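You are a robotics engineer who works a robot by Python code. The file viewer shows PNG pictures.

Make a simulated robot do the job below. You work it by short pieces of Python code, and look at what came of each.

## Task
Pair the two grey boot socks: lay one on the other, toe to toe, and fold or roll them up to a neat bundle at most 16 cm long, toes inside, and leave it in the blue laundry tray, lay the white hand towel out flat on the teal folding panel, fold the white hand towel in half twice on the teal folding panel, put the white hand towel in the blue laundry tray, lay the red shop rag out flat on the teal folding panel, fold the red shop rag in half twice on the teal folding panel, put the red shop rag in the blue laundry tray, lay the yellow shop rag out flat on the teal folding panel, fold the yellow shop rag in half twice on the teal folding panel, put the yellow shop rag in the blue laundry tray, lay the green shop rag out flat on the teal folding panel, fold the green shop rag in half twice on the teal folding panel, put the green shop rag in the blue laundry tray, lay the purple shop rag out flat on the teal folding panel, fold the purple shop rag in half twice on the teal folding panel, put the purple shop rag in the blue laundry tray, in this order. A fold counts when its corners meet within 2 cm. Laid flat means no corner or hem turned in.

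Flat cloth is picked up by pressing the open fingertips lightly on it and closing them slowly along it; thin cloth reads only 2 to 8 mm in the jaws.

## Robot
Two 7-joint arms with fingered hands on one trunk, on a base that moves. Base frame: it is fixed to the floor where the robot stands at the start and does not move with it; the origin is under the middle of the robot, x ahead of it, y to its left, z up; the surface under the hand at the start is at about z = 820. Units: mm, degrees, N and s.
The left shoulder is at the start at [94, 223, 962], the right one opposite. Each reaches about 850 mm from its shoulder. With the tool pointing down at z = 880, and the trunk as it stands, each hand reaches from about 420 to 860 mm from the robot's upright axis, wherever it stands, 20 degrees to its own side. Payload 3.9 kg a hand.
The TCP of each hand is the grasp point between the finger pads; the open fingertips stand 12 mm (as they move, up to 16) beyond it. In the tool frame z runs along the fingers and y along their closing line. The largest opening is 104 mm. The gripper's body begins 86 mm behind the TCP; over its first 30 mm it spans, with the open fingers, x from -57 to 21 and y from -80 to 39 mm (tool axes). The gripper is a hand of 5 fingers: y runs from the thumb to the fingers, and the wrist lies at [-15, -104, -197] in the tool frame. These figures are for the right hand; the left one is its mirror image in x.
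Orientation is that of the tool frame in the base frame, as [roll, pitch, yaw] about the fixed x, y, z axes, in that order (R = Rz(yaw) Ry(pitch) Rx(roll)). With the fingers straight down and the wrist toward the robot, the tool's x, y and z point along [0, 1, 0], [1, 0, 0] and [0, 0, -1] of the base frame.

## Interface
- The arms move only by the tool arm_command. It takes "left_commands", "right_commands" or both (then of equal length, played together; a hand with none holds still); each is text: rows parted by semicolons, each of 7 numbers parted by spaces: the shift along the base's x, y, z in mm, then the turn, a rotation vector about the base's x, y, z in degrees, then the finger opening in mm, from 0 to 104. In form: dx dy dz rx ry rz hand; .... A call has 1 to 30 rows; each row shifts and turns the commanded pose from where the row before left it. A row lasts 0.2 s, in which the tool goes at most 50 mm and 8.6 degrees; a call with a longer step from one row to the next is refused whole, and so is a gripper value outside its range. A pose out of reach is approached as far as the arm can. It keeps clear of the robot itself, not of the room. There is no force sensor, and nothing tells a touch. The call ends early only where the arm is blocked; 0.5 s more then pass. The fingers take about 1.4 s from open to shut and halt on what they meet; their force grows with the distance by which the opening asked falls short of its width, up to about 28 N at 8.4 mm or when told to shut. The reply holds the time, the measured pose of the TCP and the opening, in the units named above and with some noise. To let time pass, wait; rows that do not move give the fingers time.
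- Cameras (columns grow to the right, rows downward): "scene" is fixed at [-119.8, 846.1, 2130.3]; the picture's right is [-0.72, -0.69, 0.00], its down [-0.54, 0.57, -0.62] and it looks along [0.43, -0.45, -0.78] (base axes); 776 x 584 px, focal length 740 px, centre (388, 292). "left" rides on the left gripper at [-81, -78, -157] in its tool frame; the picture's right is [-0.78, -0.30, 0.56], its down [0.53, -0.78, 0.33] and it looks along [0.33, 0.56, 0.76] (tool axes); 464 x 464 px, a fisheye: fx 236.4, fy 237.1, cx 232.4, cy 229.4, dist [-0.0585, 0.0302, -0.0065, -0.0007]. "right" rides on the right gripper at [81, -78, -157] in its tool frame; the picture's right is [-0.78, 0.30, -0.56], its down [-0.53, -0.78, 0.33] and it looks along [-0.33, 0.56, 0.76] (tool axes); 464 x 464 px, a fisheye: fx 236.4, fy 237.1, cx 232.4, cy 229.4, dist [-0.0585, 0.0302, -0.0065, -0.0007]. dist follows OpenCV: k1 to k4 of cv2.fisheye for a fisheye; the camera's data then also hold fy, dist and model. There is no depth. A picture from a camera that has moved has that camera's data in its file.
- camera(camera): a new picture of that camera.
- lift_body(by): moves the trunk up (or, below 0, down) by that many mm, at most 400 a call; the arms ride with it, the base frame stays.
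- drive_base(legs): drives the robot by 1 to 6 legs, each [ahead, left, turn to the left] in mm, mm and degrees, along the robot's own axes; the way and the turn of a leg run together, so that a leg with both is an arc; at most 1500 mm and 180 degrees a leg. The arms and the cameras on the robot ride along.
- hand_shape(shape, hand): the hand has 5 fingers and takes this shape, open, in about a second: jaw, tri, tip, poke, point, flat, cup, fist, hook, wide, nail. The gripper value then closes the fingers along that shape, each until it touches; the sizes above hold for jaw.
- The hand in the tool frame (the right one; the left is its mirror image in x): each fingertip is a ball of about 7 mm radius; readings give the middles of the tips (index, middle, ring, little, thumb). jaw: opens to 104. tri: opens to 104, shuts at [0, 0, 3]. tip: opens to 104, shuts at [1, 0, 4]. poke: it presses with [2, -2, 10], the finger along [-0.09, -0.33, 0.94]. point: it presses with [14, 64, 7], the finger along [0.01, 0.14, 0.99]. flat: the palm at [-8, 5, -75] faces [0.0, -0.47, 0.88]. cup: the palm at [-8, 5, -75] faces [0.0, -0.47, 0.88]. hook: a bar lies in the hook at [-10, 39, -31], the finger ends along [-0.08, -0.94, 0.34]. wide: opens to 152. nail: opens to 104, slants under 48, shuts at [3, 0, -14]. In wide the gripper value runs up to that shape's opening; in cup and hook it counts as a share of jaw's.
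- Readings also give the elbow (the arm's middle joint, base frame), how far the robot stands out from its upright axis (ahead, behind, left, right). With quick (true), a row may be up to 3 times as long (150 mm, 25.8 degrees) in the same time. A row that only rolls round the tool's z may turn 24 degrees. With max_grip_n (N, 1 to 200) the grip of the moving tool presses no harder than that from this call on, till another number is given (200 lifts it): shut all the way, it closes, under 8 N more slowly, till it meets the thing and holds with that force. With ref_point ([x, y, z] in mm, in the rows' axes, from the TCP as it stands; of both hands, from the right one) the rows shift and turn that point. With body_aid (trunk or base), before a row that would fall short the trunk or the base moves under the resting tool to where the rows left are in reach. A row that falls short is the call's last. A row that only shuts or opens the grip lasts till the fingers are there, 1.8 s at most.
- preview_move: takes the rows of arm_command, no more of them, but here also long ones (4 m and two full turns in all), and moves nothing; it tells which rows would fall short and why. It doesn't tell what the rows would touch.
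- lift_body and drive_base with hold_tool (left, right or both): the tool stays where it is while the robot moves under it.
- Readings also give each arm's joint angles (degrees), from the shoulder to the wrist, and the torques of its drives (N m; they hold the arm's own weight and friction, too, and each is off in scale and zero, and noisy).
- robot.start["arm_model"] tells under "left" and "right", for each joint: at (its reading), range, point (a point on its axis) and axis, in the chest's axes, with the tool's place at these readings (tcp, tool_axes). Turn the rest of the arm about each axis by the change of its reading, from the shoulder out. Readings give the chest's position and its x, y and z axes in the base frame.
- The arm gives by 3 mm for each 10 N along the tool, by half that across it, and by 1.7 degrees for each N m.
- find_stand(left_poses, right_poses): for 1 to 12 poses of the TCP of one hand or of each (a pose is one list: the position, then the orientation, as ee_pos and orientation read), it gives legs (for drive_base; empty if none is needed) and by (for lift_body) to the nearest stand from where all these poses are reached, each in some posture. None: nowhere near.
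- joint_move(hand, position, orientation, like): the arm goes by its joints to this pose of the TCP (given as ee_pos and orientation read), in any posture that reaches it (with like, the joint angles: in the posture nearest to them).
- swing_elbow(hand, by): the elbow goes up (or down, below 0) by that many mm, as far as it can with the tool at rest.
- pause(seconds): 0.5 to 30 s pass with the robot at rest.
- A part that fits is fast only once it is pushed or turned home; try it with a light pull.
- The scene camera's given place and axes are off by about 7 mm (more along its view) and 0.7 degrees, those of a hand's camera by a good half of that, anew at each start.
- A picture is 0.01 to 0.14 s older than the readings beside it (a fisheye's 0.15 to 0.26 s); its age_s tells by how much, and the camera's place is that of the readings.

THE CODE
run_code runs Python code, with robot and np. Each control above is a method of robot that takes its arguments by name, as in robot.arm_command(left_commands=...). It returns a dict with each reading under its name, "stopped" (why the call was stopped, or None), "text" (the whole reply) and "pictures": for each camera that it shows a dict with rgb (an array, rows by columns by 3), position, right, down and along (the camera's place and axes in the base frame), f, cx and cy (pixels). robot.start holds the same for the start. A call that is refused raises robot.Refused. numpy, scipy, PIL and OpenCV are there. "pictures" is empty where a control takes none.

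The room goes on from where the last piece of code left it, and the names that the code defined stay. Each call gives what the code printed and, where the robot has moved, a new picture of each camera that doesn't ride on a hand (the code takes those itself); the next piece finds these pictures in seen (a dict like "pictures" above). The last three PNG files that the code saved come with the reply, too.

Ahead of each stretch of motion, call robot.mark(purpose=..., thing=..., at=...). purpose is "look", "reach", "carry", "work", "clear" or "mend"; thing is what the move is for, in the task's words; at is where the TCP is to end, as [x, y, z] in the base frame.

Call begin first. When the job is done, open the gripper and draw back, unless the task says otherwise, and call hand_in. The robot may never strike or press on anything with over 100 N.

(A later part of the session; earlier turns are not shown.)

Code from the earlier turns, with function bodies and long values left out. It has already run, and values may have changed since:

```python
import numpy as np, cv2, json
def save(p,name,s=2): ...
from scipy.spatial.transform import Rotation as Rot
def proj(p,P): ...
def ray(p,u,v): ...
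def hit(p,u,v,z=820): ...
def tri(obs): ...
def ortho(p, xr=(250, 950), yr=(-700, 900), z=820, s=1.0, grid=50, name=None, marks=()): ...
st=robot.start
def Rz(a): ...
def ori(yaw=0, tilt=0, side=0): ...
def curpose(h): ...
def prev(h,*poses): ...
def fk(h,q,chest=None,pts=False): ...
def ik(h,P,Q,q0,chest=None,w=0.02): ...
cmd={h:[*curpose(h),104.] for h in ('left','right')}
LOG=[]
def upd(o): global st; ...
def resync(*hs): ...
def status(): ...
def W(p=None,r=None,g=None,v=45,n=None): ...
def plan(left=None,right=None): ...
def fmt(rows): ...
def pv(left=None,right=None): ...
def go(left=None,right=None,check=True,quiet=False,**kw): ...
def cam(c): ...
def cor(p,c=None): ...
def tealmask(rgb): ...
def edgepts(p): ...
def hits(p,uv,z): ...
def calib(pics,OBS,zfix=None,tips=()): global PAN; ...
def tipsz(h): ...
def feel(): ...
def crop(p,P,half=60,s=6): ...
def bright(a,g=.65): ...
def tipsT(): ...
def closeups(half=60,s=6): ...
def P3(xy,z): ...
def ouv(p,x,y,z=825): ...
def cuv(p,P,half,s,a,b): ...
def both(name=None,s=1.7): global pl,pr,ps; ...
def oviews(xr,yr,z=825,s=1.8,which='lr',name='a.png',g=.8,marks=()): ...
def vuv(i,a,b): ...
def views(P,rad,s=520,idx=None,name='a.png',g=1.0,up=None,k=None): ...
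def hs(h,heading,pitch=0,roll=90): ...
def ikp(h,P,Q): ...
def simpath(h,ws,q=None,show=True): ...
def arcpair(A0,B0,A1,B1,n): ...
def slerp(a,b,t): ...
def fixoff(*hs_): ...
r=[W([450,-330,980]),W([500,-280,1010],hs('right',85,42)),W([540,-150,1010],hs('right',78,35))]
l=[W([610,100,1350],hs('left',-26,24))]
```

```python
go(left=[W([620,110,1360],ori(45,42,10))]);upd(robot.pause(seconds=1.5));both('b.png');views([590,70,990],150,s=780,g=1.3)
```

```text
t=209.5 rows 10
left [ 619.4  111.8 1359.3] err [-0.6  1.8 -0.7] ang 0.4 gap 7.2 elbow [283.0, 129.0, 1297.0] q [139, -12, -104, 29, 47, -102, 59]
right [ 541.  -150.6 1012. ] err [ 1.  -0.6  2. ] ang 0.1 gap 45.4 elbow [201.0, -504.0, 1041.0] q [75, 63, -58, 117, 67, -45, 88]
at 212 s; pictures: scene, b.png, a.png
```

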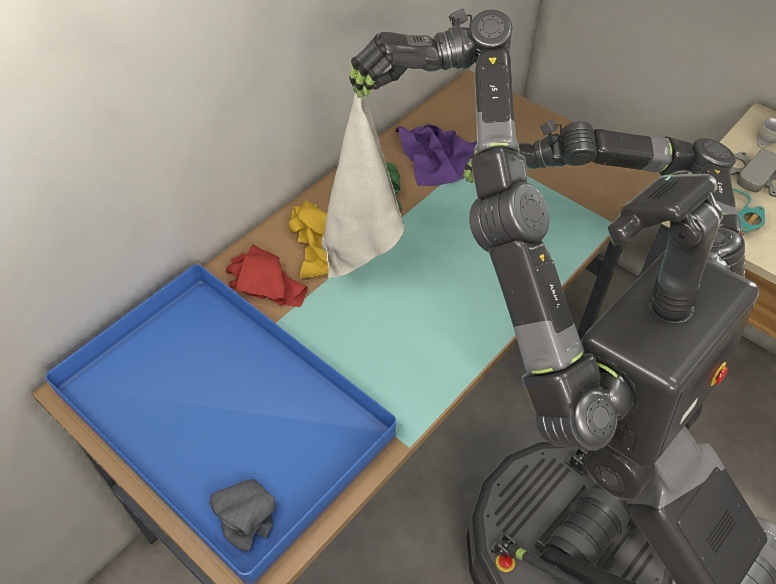

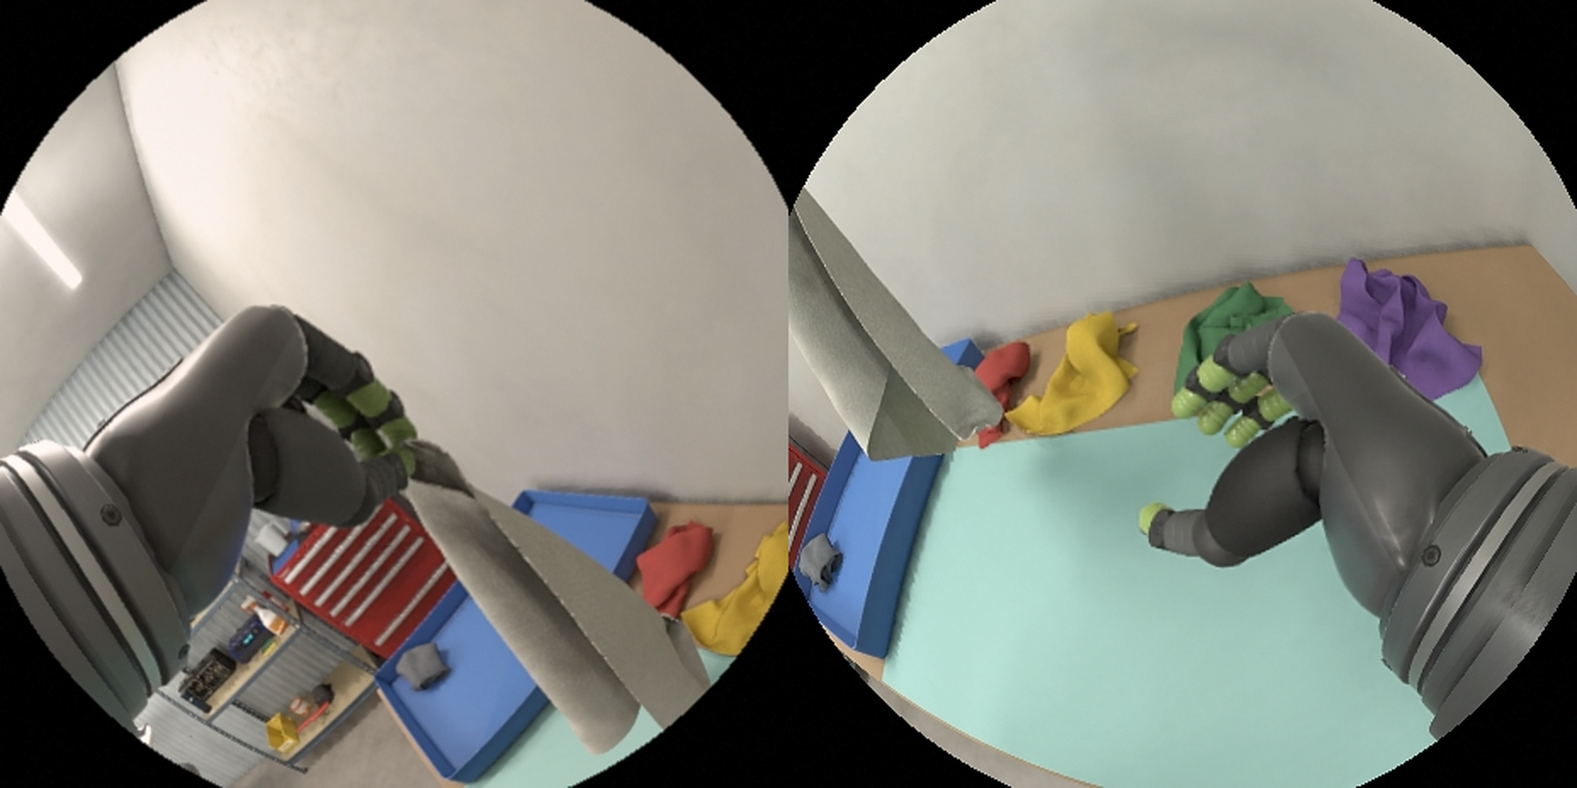

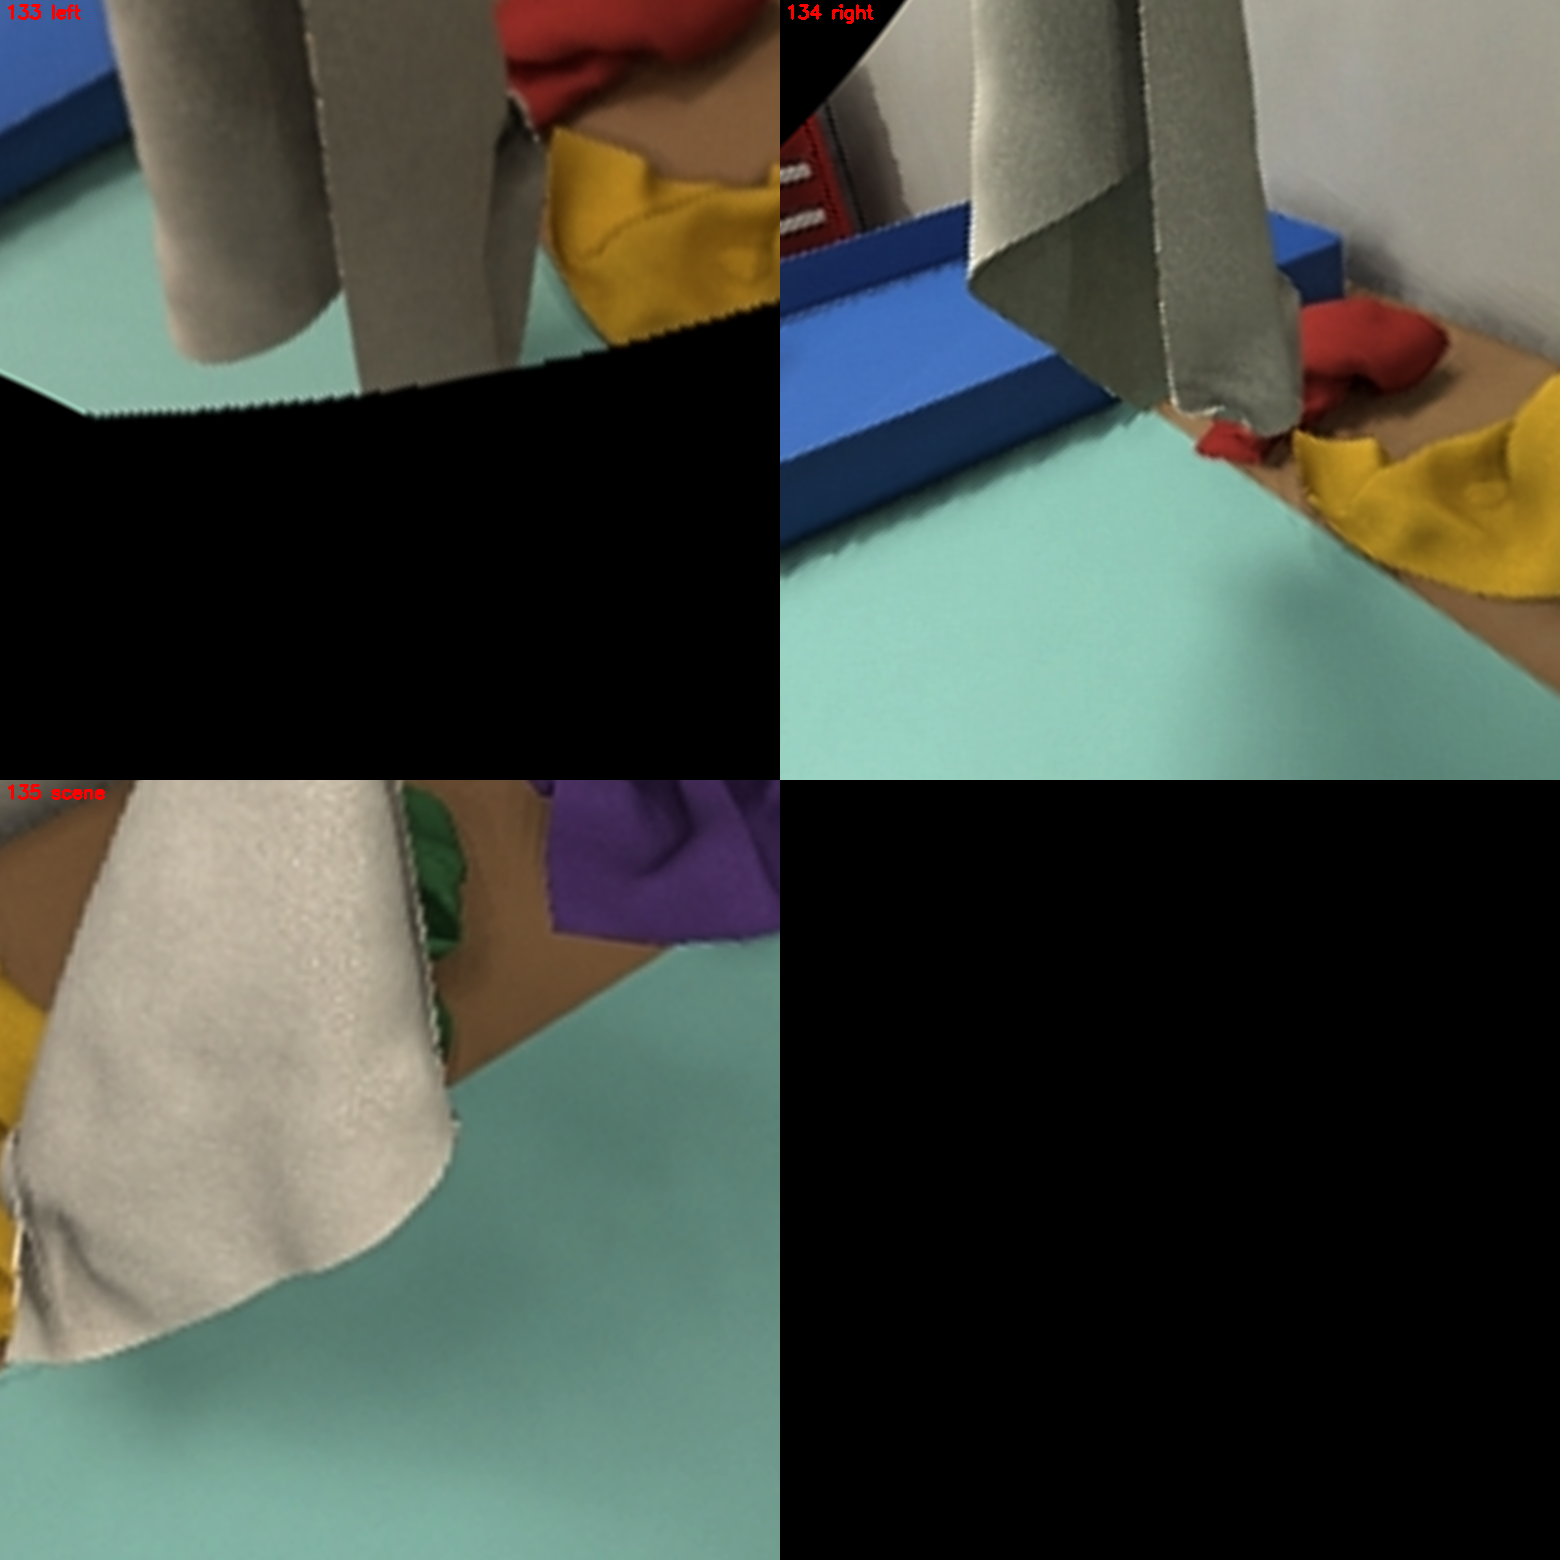

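```python
print(tri([vuv(134,1172,402),vuv(135,455,1120)]))
def tri_line(o1,line):
    # point on ray o1 that projects onto the line through two pixels of another view
    p,u,v=o1;d=ray(p,u,v);n=np.cross(ray(*line[0]),ray(*line[1]));t=n@(line[0][0]['position']-p['position'])/(n@d);return (p['position']+t*d).round(1)
le=[vuv(133,308,10),vuv(133,360,390)];se=[vuv(135,408,800),vuv(135,445,1070)]
for uv in [(1172,402),(1150,200),(1140,20)]: print(tri_line(vuv(134,*uv),le),tri_line(vuv(134,*uv),se))
print('silh',tri_line(vuv(134,1275,300),[vuv(133,500,20),vuv(133,488,350)]))
views([575,20,975],60,s=520,g=1.1)
```

```text
(array([ 580.9,   43.6, 1003.6]), [4.4, 4.4])
[ 564.1   17.4 1018.3] [578.9  47.1 999.1]
[ 579.9   43.5 1074.6] [ 587.5   58.5 1069.1]
[ 588.7   50.6 1126.4] [ 596.7   65.7 1124. ]
silh [ 607.6   19.4 1038.3]
at 212 s; pictures: a.png
```

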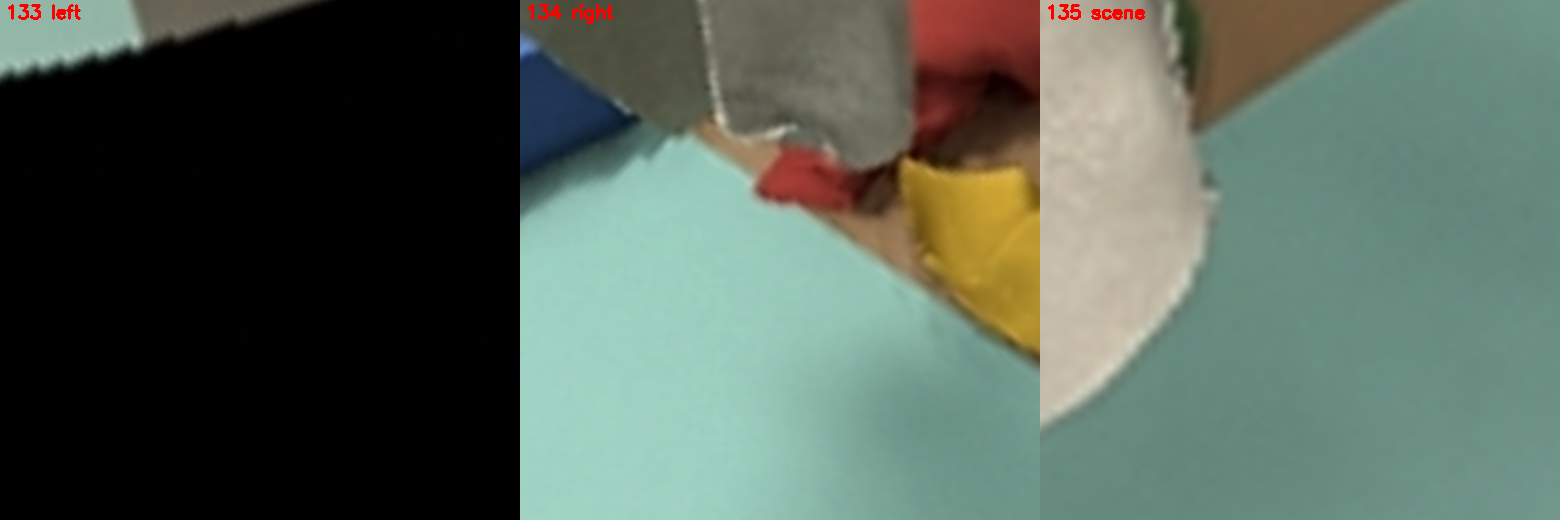

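```python
both();iA=len(LOG)-2
r=[W([528,-45,1008],ori(55,65),36)];simpath('right',r)
go(right=r);both('b.png');views([575,25,1005],60,s=520,g=1.1,idx=[iA,len(LOG)-2,len(LOG)-1])
```

```text
right maxerr 0 min elbow z 947 min wrist z 997 q [55, 50, -54, 113, 6, 2, 61] elbow [219.0, -464.0, 947.0] wrist [412.0, -236.0, 997.0]
t=215.4 rows 10
left [ 620.9  111.6 1360.4] err [0.9 1.6 0.4] ang 0.3 gap 7.2 elbow [280.0, 132.0, 1297.0] q [139, -13, -104, 28, 47, -101, 59]
right [ 527.3  -44.3 1008. ] err [-0.7  0.7  0. ] ang 0.5 gap 37.1 elbow [218.0, -462.0, 944.0] q [54, 49, -54, 114, 6, 2, 60]
at 215 s; pictures: scene, b.png, a.png
```

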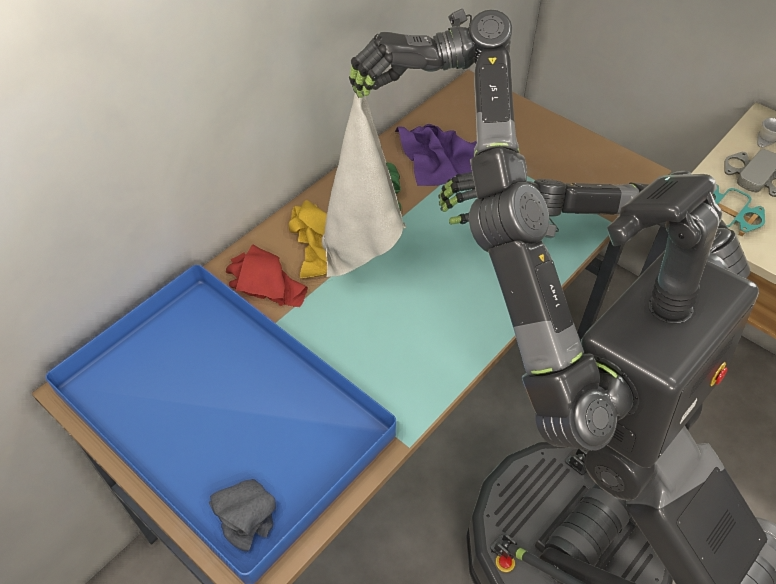

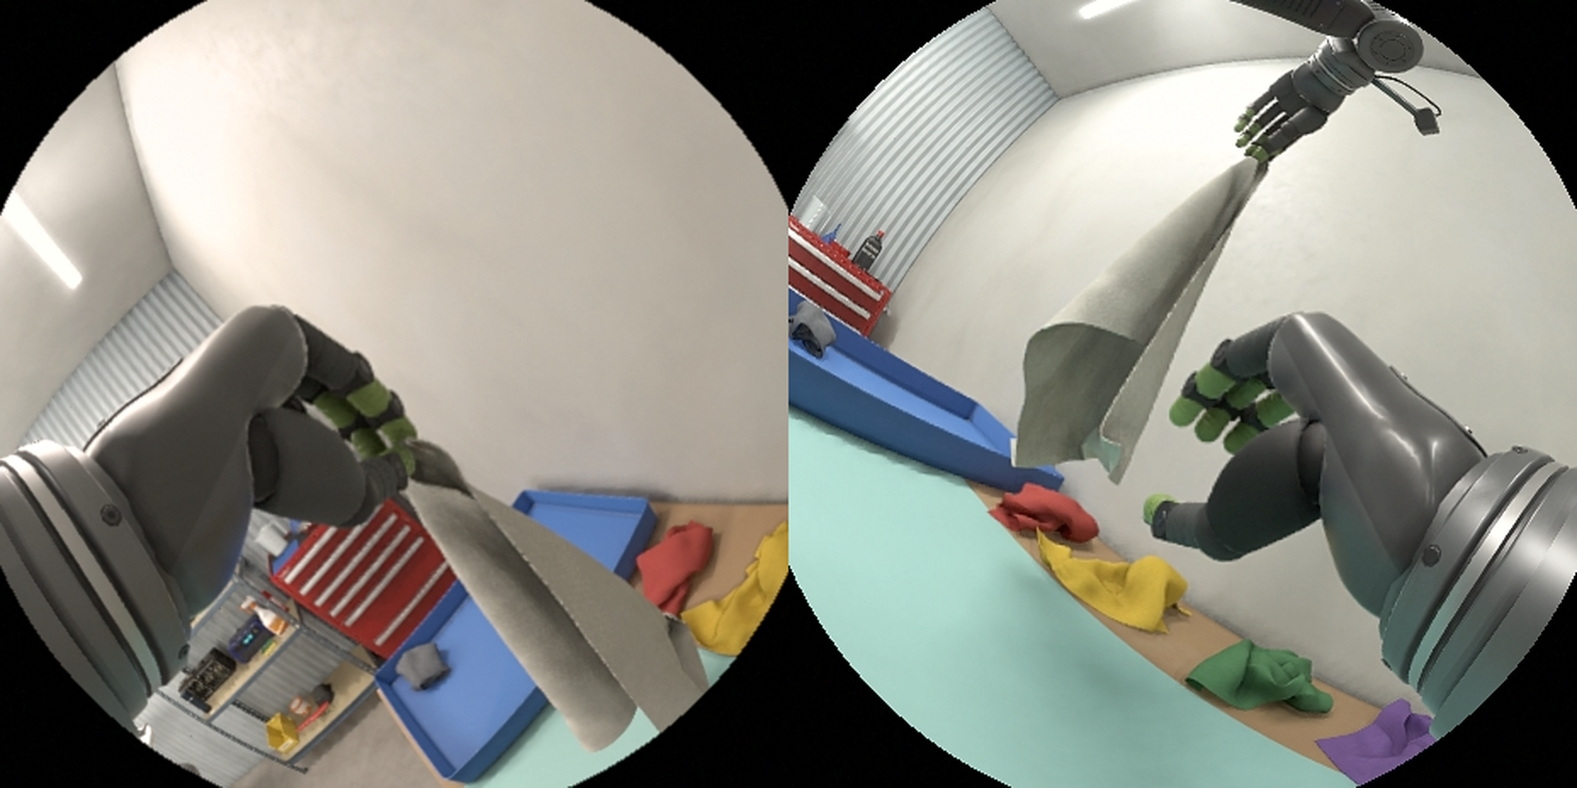

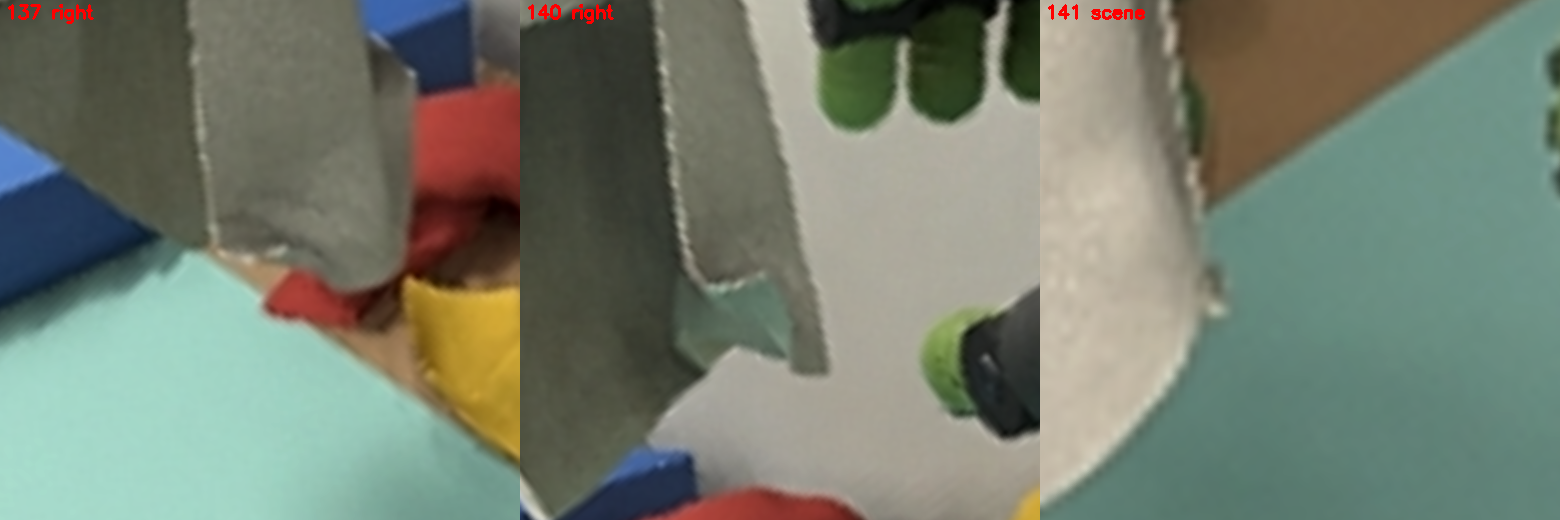

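```python
print('bend',tri([vuv(137,216,248),vuv(140,698,284)]))
print('tip',tri([vuv(137,288,250),vuv(140,770,275)]),tri([vuv(137,288,250),vuv(140,770,275),vuv(141,1225,312)]))
print('hem',tri([vuv(137,340,288),vuv(140,795,372)]),tri([vuv(137,395,272),vuv(140,828,372)]))
print('edge',tri_line(vuv(137,188,20),[vuv(140,657,10),vuv(140,680,230)]))
```

```text
bend (array([573.6,  47.4, 999.9]), [2.0, 2.0])
tip (array([ 585.8,   34.3, 1000.2]), [2.4, 2.4]) (array([585.5,  38. , 996.8]), [4.0, 4.9, 6.8])
hem (array([606.6,  45.9, 974.2]), [2.1, 2.1]) (array([624.3,  47. , 971.6]), [3.1, 3.1])
edge [ 587.7   67.5 1048.5]
at 215 s; pictures: none, as the robot has not moved
```

```python
Q=hs('right',35,22,55);G=np.array([594,47,994.]);zt=Q.apply([0,0,1])
r=[W(G-zt*55,Q,40),W(G,v=18)];simpath('right',r)
go(right=r);both('b.png');views(G,60,s=520,g=1.1)
```

```text
right maxerr 0 min elbow z 795 min wrist z 988 q [32, -10, -33, 107, -37, -52, 81] elbow [197.0, -158.0, 808.0] wrist [378.0, -10.0, 1001.0]
STOPPED stopped in row 12 (right hand): the arm was blocked; the commanded pose is now the measured one
clock: 218.2
left_ee_pos: [618.7, 113.3, 1359.4]
left_orientation: [137.4, -7.2, 141.6]
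left_finger_gap: 7.2
left_shape: jaw
left_fingertips: [[-5.9, 8.9, 2.7], [11.3, 8.7, 1.4], [28.3, 6.5, 0.4], [42.6, 8.0, -12.2], [0.3, -3.0, 1.1]]
left_joint angles: [138.4, -13.2, -104.0, 27.5, 46.6, -101.2, 59.0]
left_joint torques: [15.94, 4.68, 1.4, -2.18, -1.23, 0.61, 0.03]
left_elbow: [282.2, 127.4, 1298.5]
right_ee_pos: [571.7, 33.7, 1004.4]
right_orientation: [124.6, -49.5, 96.9]
right_finger_gap: 39.9
right_shape: jaw
right_fingertips: [[6.3, 27.0, 3.9], [-11.0, 27.3, 4.2], [-27.8, 27.7, 0.1], [-43.2, 29.0, -11.8], [-0.4, -28.1, 3.4]]
right_joint angles: [42.1, 5.7, -47.1, 113.7, -33.5, -66.8, 97.0]
right_joint torques: [9.37, -1.25, 3.83, 4.75, -0.83, 0.68, -0.12]
right_elbow: [244.9, -240.7, 831.7]
right joints allow a turn about the tool's z of: [40.0, -360.0]
trunk travel left (down, up): [-211.0, 181.0]
robot x, y, heading: [-0.0, 1.7, 0.1]
stands out: [644.0, 411.0, 289.0, 315.0]
chest position: [4.1, 0.6, 1094.5]
chest axes: [[0.993, 0.0, -0.1177], [-0.0001, 1.0, -0.0004], [0.1177, 0.0004, 0.993]]
stopped in row 12 (right hand): the arm was blocked; the commanded pose is now the measured one
Traceback (most recent call last):
  File "code65", line 4, in <module>
    go(right=r);both('b.png');views(G,60,s=520,g=1.1)
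    ~~^^^^^^^^^
  File "code5", line 60, in go
    print('STOPPED',o['stopped']);print(o['text']);resync(*out.keys());raise RuntimeError('stopped')
                                                                       ^^^^^^^^^^^^^^^^^^^^^^^^^^^^^
RuntimeError: stopped
at 218 s; pictures: scene
```

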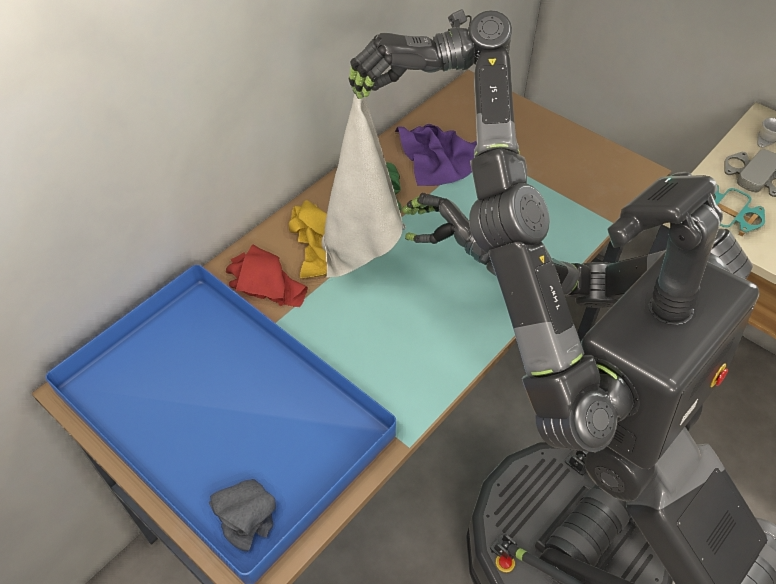

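```python
robot.mark(purpose='mend',thing='white hand towel',at=[572,34,1004])
o=upd(robot.swing_elbow(hand='right',by=170));print(o['stopped']);status();print(st['right_joint torques'])
resync('right');cmd['right'][2]=40
_go=go
def go(left=None,right=None,minel=925,**kw):
    for h,ws in (('left',left),('right',right)):
        if not ws: continue
        out,cur=plan(**{h:ws});q=np.array(st[h+'_joint angles'],float);p,r,_=cmd[h];p=p.copy();mz=1e9
        rows=out[h]
        for i,row in enumerate(rows):
            p=p+row[:3];r=Rot.from_rotvec(row[3:6],degrees=True)*r
            if np.abs(row[:6]).max()<1e-6: continue
            q,e=ik(h,p,r,q,w=.03);mz=min(mz,fk(h,q,pts=True)[2][3][2])
        if mz<minel: raise RuntimeError('%s elbow would sink to %.0f'%(h,mz))
    return _go(left,right,**kw)
both('b.png');views(G,60,s=520,g=1.1)
```

```text
None
left [ 619.9  111.6 1358.1] err [-0.1  1.6 -1.9] ang 0.3 gap 7.2 elbow [282.0, 128.0, 1294.0] q [139, -13, -104, 28, 47, -101, 59]
right [ 571.9   33.2 1003. ] err [ 0.2 -0.5 -1.4] ang 0.0 gap 40.1 elbow [340.0, -329.0, 992.0] q [79, 22, -86, 114, -18, -86, 135]
[14.27, 0.56, 8.01, 1.7, -1.19, -0.09, -0.09]
at 221 s; pictures: scene, b.png, a.png
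```

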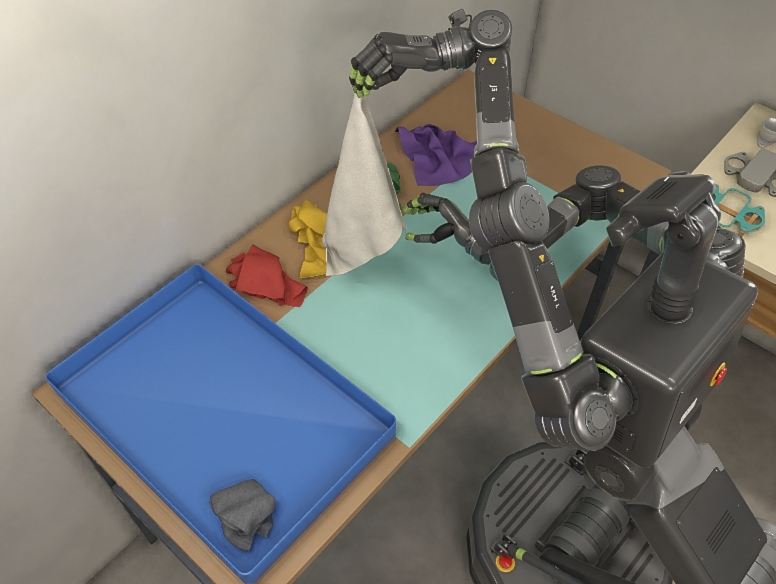

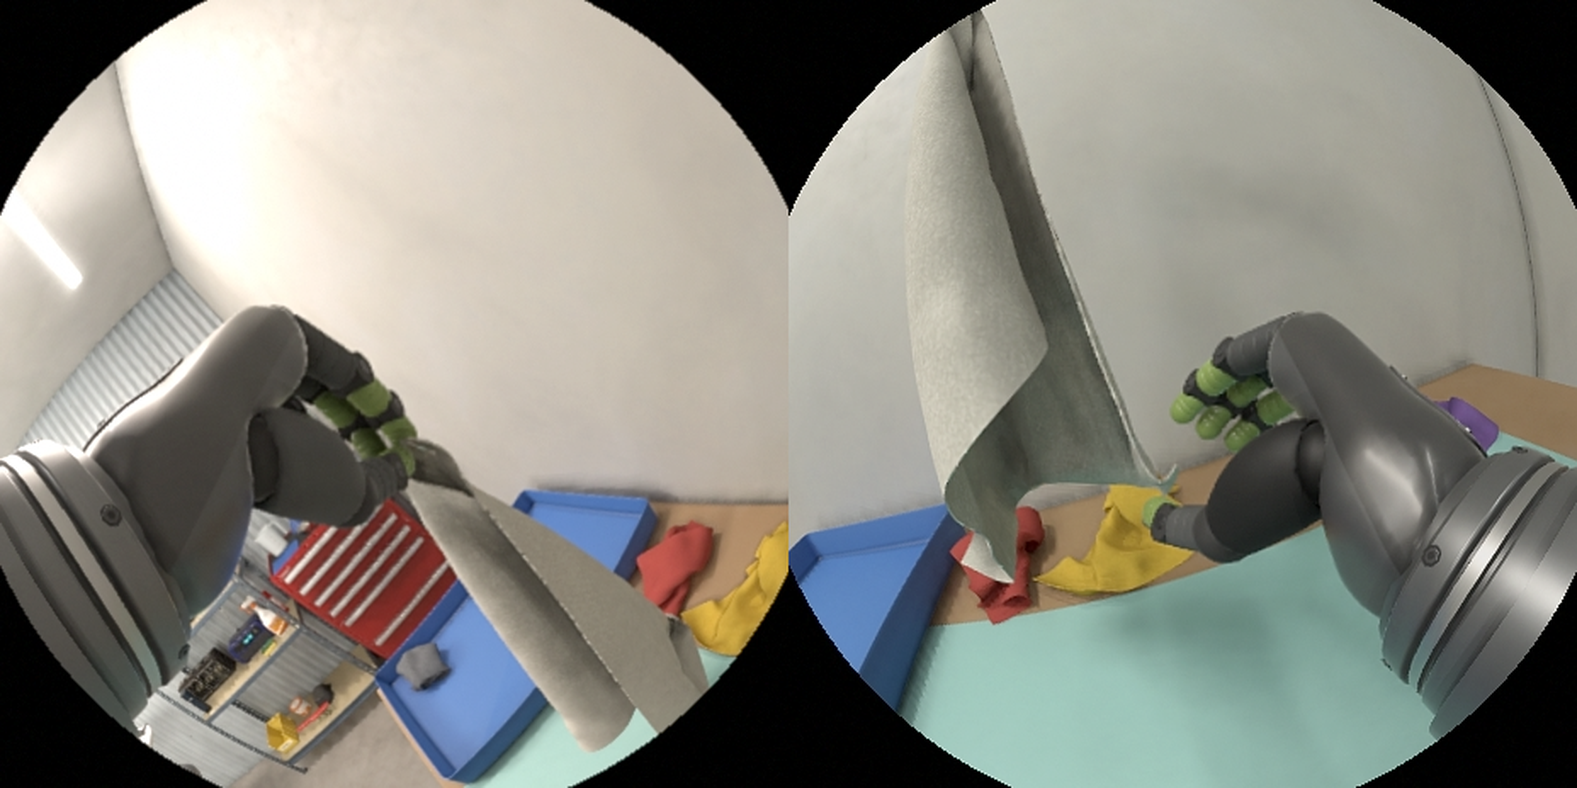

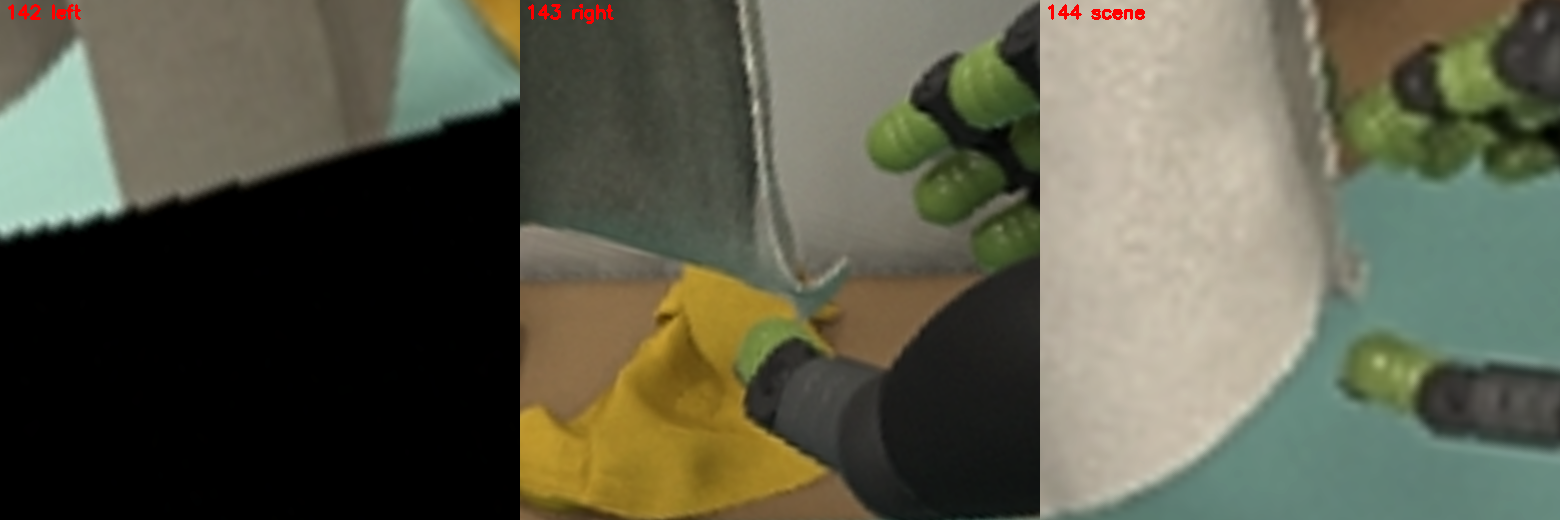

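```python
print(tri([vuv(143,847,260),vuv(144,1362,272)]),tri([vuv(143,800,288),vuv(144,1345,298)]))
robot.mark(purpose='reach',thing='white hand towel',at=[594,47,999])
go(right=[W([594,47,999],v=14),W(g=0,n=5),W(n=2)],max_grip_n=10);tipsT()
both('b.png');views(G,60,s=520,g=1.1)
```

```text
(array([583.8,  34.6, 995.6]), [3.7, 3.7]) (array([581.1,  43.2, 991.7]), [1.5, 1.5])
t=225.3 rows 9
left [ 619.4  111.8 1358.5] err [-0.6  1.8 -1.5] ang 0.3 gap 7.2 elbow [282.0, 128.0, 1294.0] q [139, -13, -104, 28, 47, -101, 59]
right [593.7  47.5 999.4] err [-0.3  0.5  0.4] ang 0.1 gap 7.7 elbow [343.0, -309.0, 990.0] q [78, 19, -85, 108, -18, -83, 136]
[[-5.9, 8.9, 2.7], [11.3, 8.7, 1.4], [28.3, 6.5, 0.4], [42.6, 8.0, -12.2], [0.3, -3.0, 1.1]] [[6.1, 8.0, 2.6], [-11.4, 9.1, 2.7], [-26.8, 6.4, -0.1], [-43.2, 7.5, -11.7], [0.4, -5.3, 1.0]]
at 226 s; pictures: scene, b.png, a.png
```

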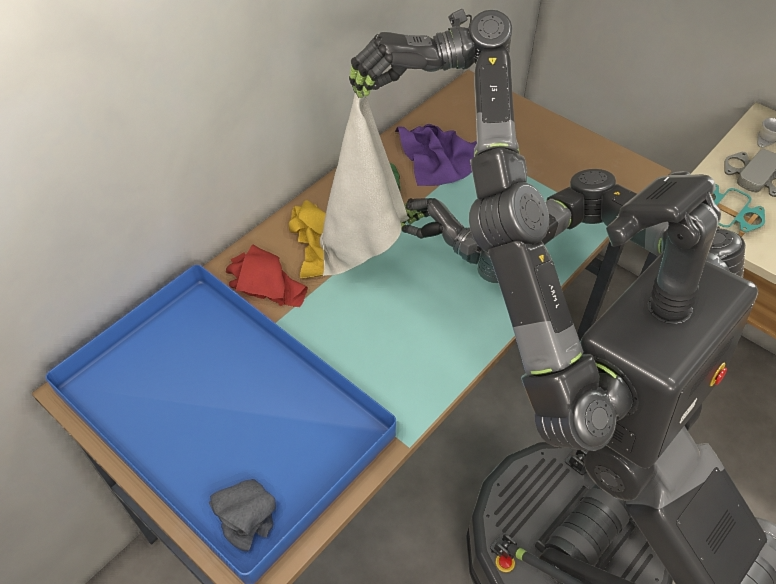

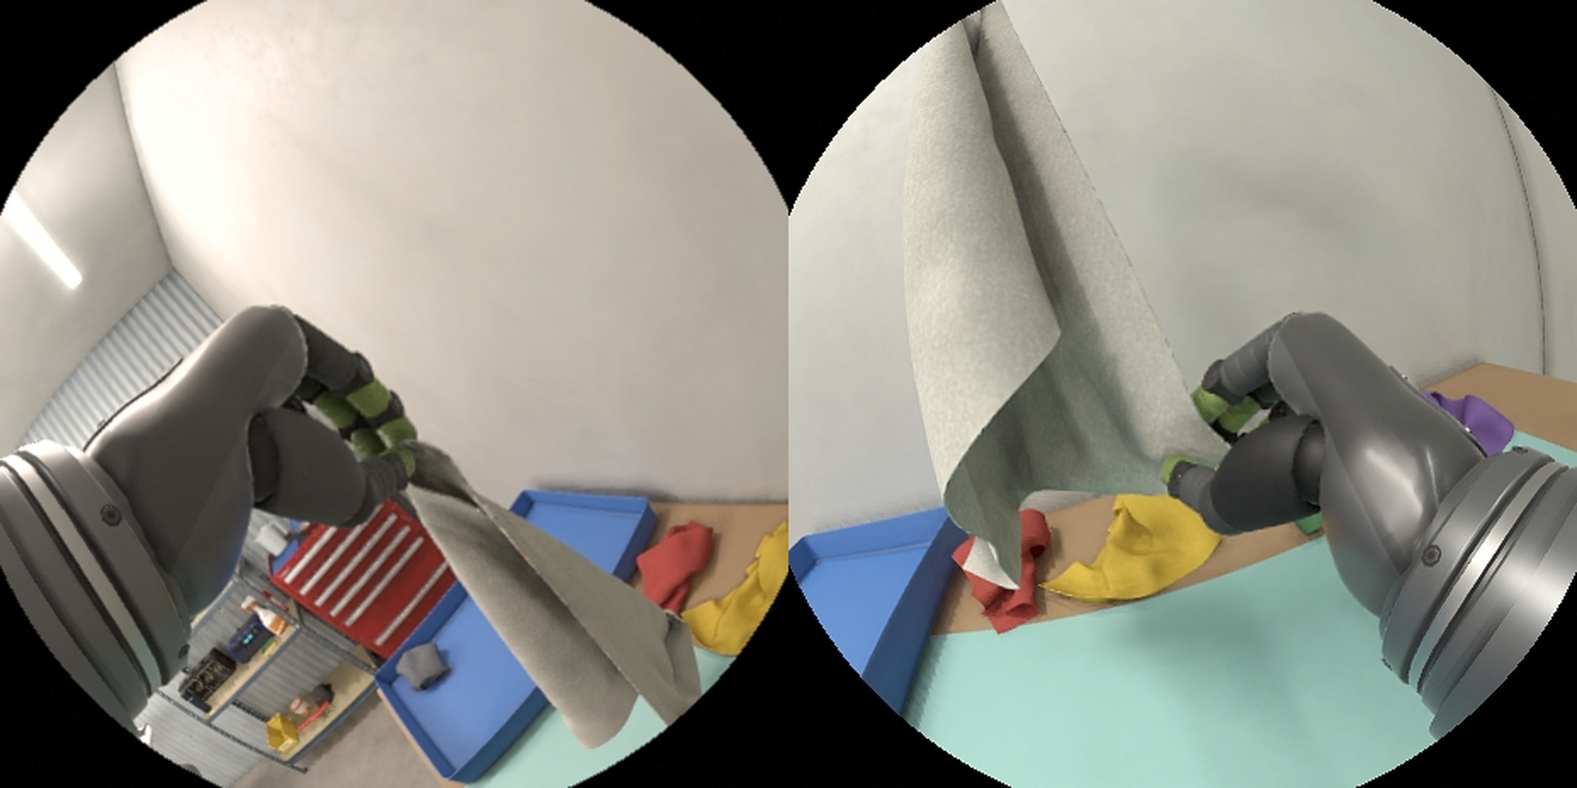

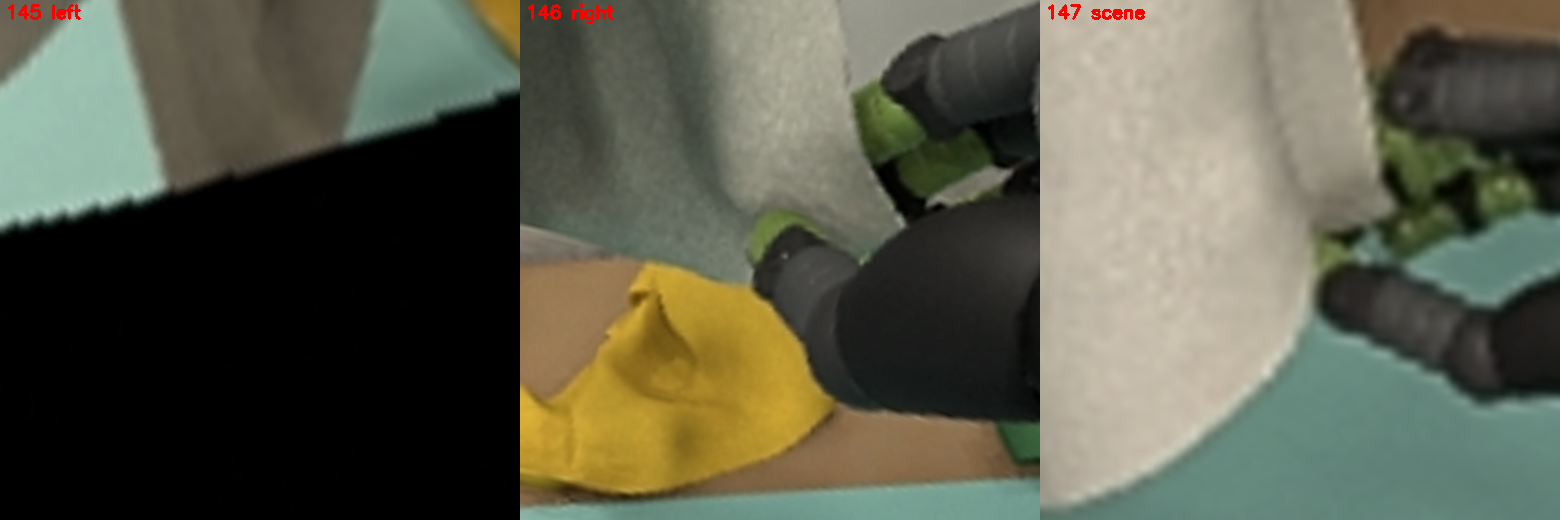

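```python
robot.mark(purpose='carry',thing='white hand towel',at=[660,150,1150])
def spread(A1,B1,QL,QR,n=9):
    pp=arcpair(cmd['left'][0],cmd['right'][0],A1,B1,n)
    return [W(a,slerp(cmd['left'][1],QL,(i+1)/n)) for i,(a,b) in enumerate(pp)],[W(b,slerp(cmd['right'][1],QR,(i+1)/n)) for i,(a,b) in enumerate(pp)]
l,r=spread([665,150,1155],[665,-212,1155],ori(-15,10),hs('right',85,52))
simpath('left',l);simpath('right',r)
go(left=l,right=r);upd(robot.pause(seconds=.5));both('b.png');views([665,-30,1010],260,s=520,g=1.2)
```

```text
left maxerr 0 min elbow z 1201 min wrist z 1331 q [118, 29, -81, 67, 81, -72, 25] elbow [319.0, 366.0, 1201.0] wrist [536.0, 200.0, 1331.0]
right maxerr 0 min elbow z 1005 min wrist z 1025 q [110, 41, -72, 63, 96, -69, 42] elbow [297.0, -422.0, 1157.0] wrist [549.0, -336.0, 1301.0]
t=229.7 rows 9
left [ 665.9  148.9 1152.4] err [ 0.9 -1.1 -2.6] ang 0.4 gap 7.2 elbow [316.0, 366.0, 1193.0] q [117, 30, -79, 68, 78, -73, 26]
right [ 666.2 -209.5 1156.2] err [1.2 2.5 1.2] ang 0.2 gap 7.5 elbow [288.0, -425.0, 1173.0] q [114, 41, -79, 63, 101, -66, 42]
at 231 s; pictures: scene, b.png, a.png
```

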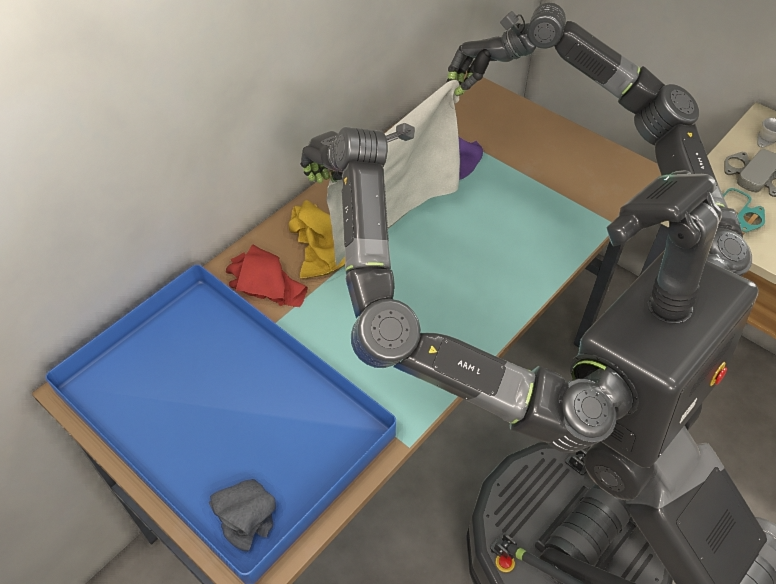

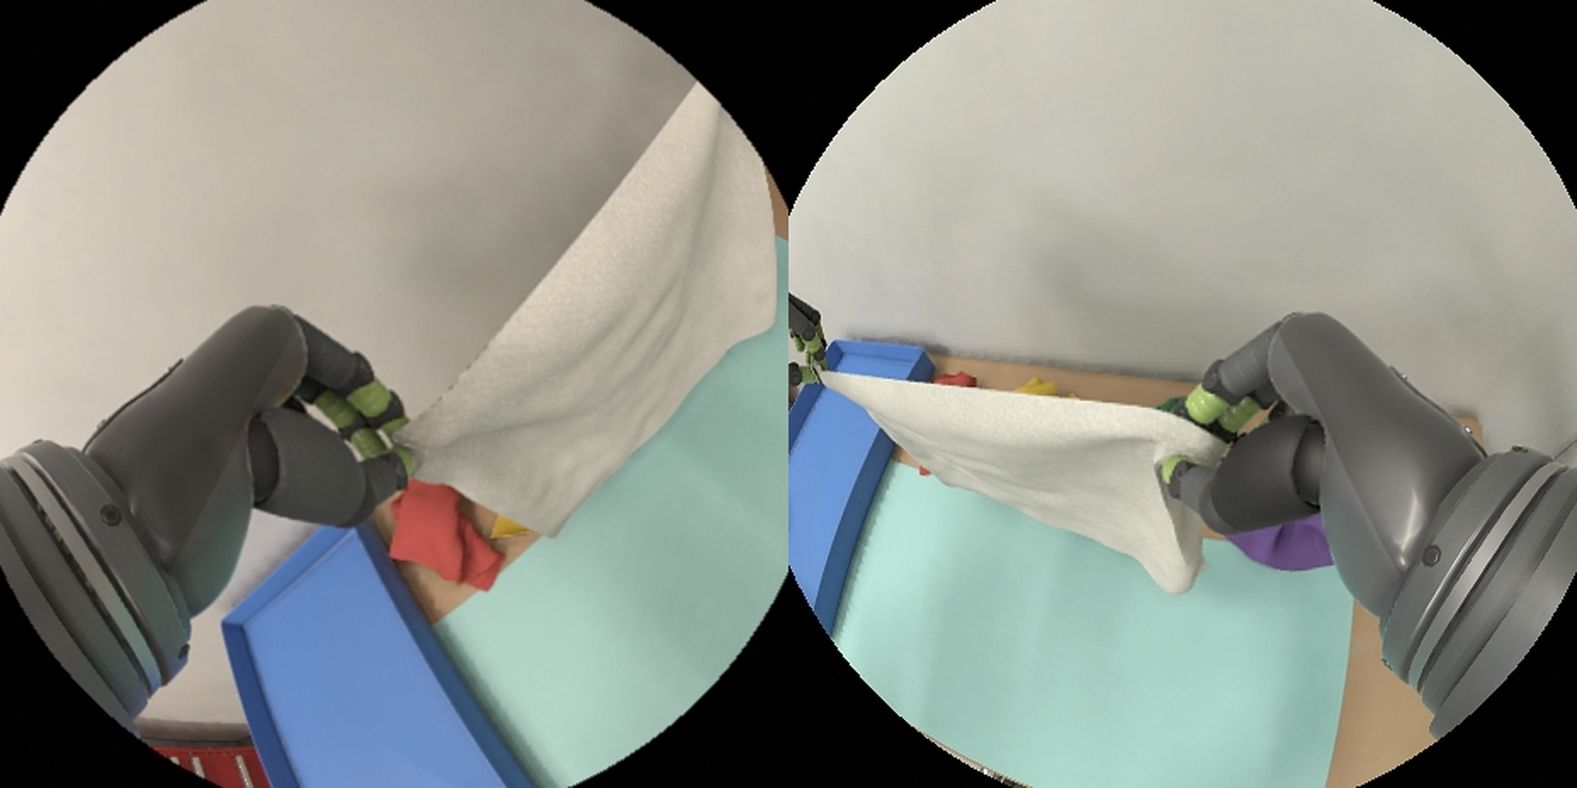

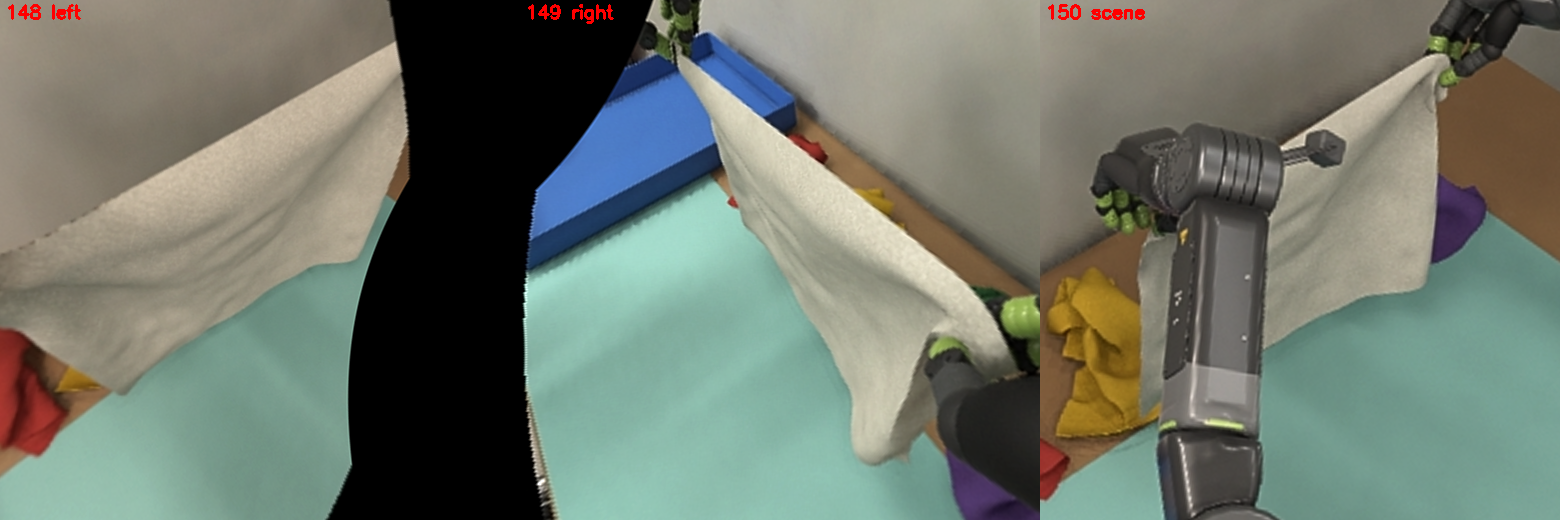

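```python
views([660,-210,940],110,s=780,g=1.5,idx=[len(LOG)-2,len(LOG)-1,len(LOG)-3])
views(st['left_ee_pos'],45,s=520,g=1.0,name='c.png')
```

```text
at 231 s; pictures: a.png, c.png
```

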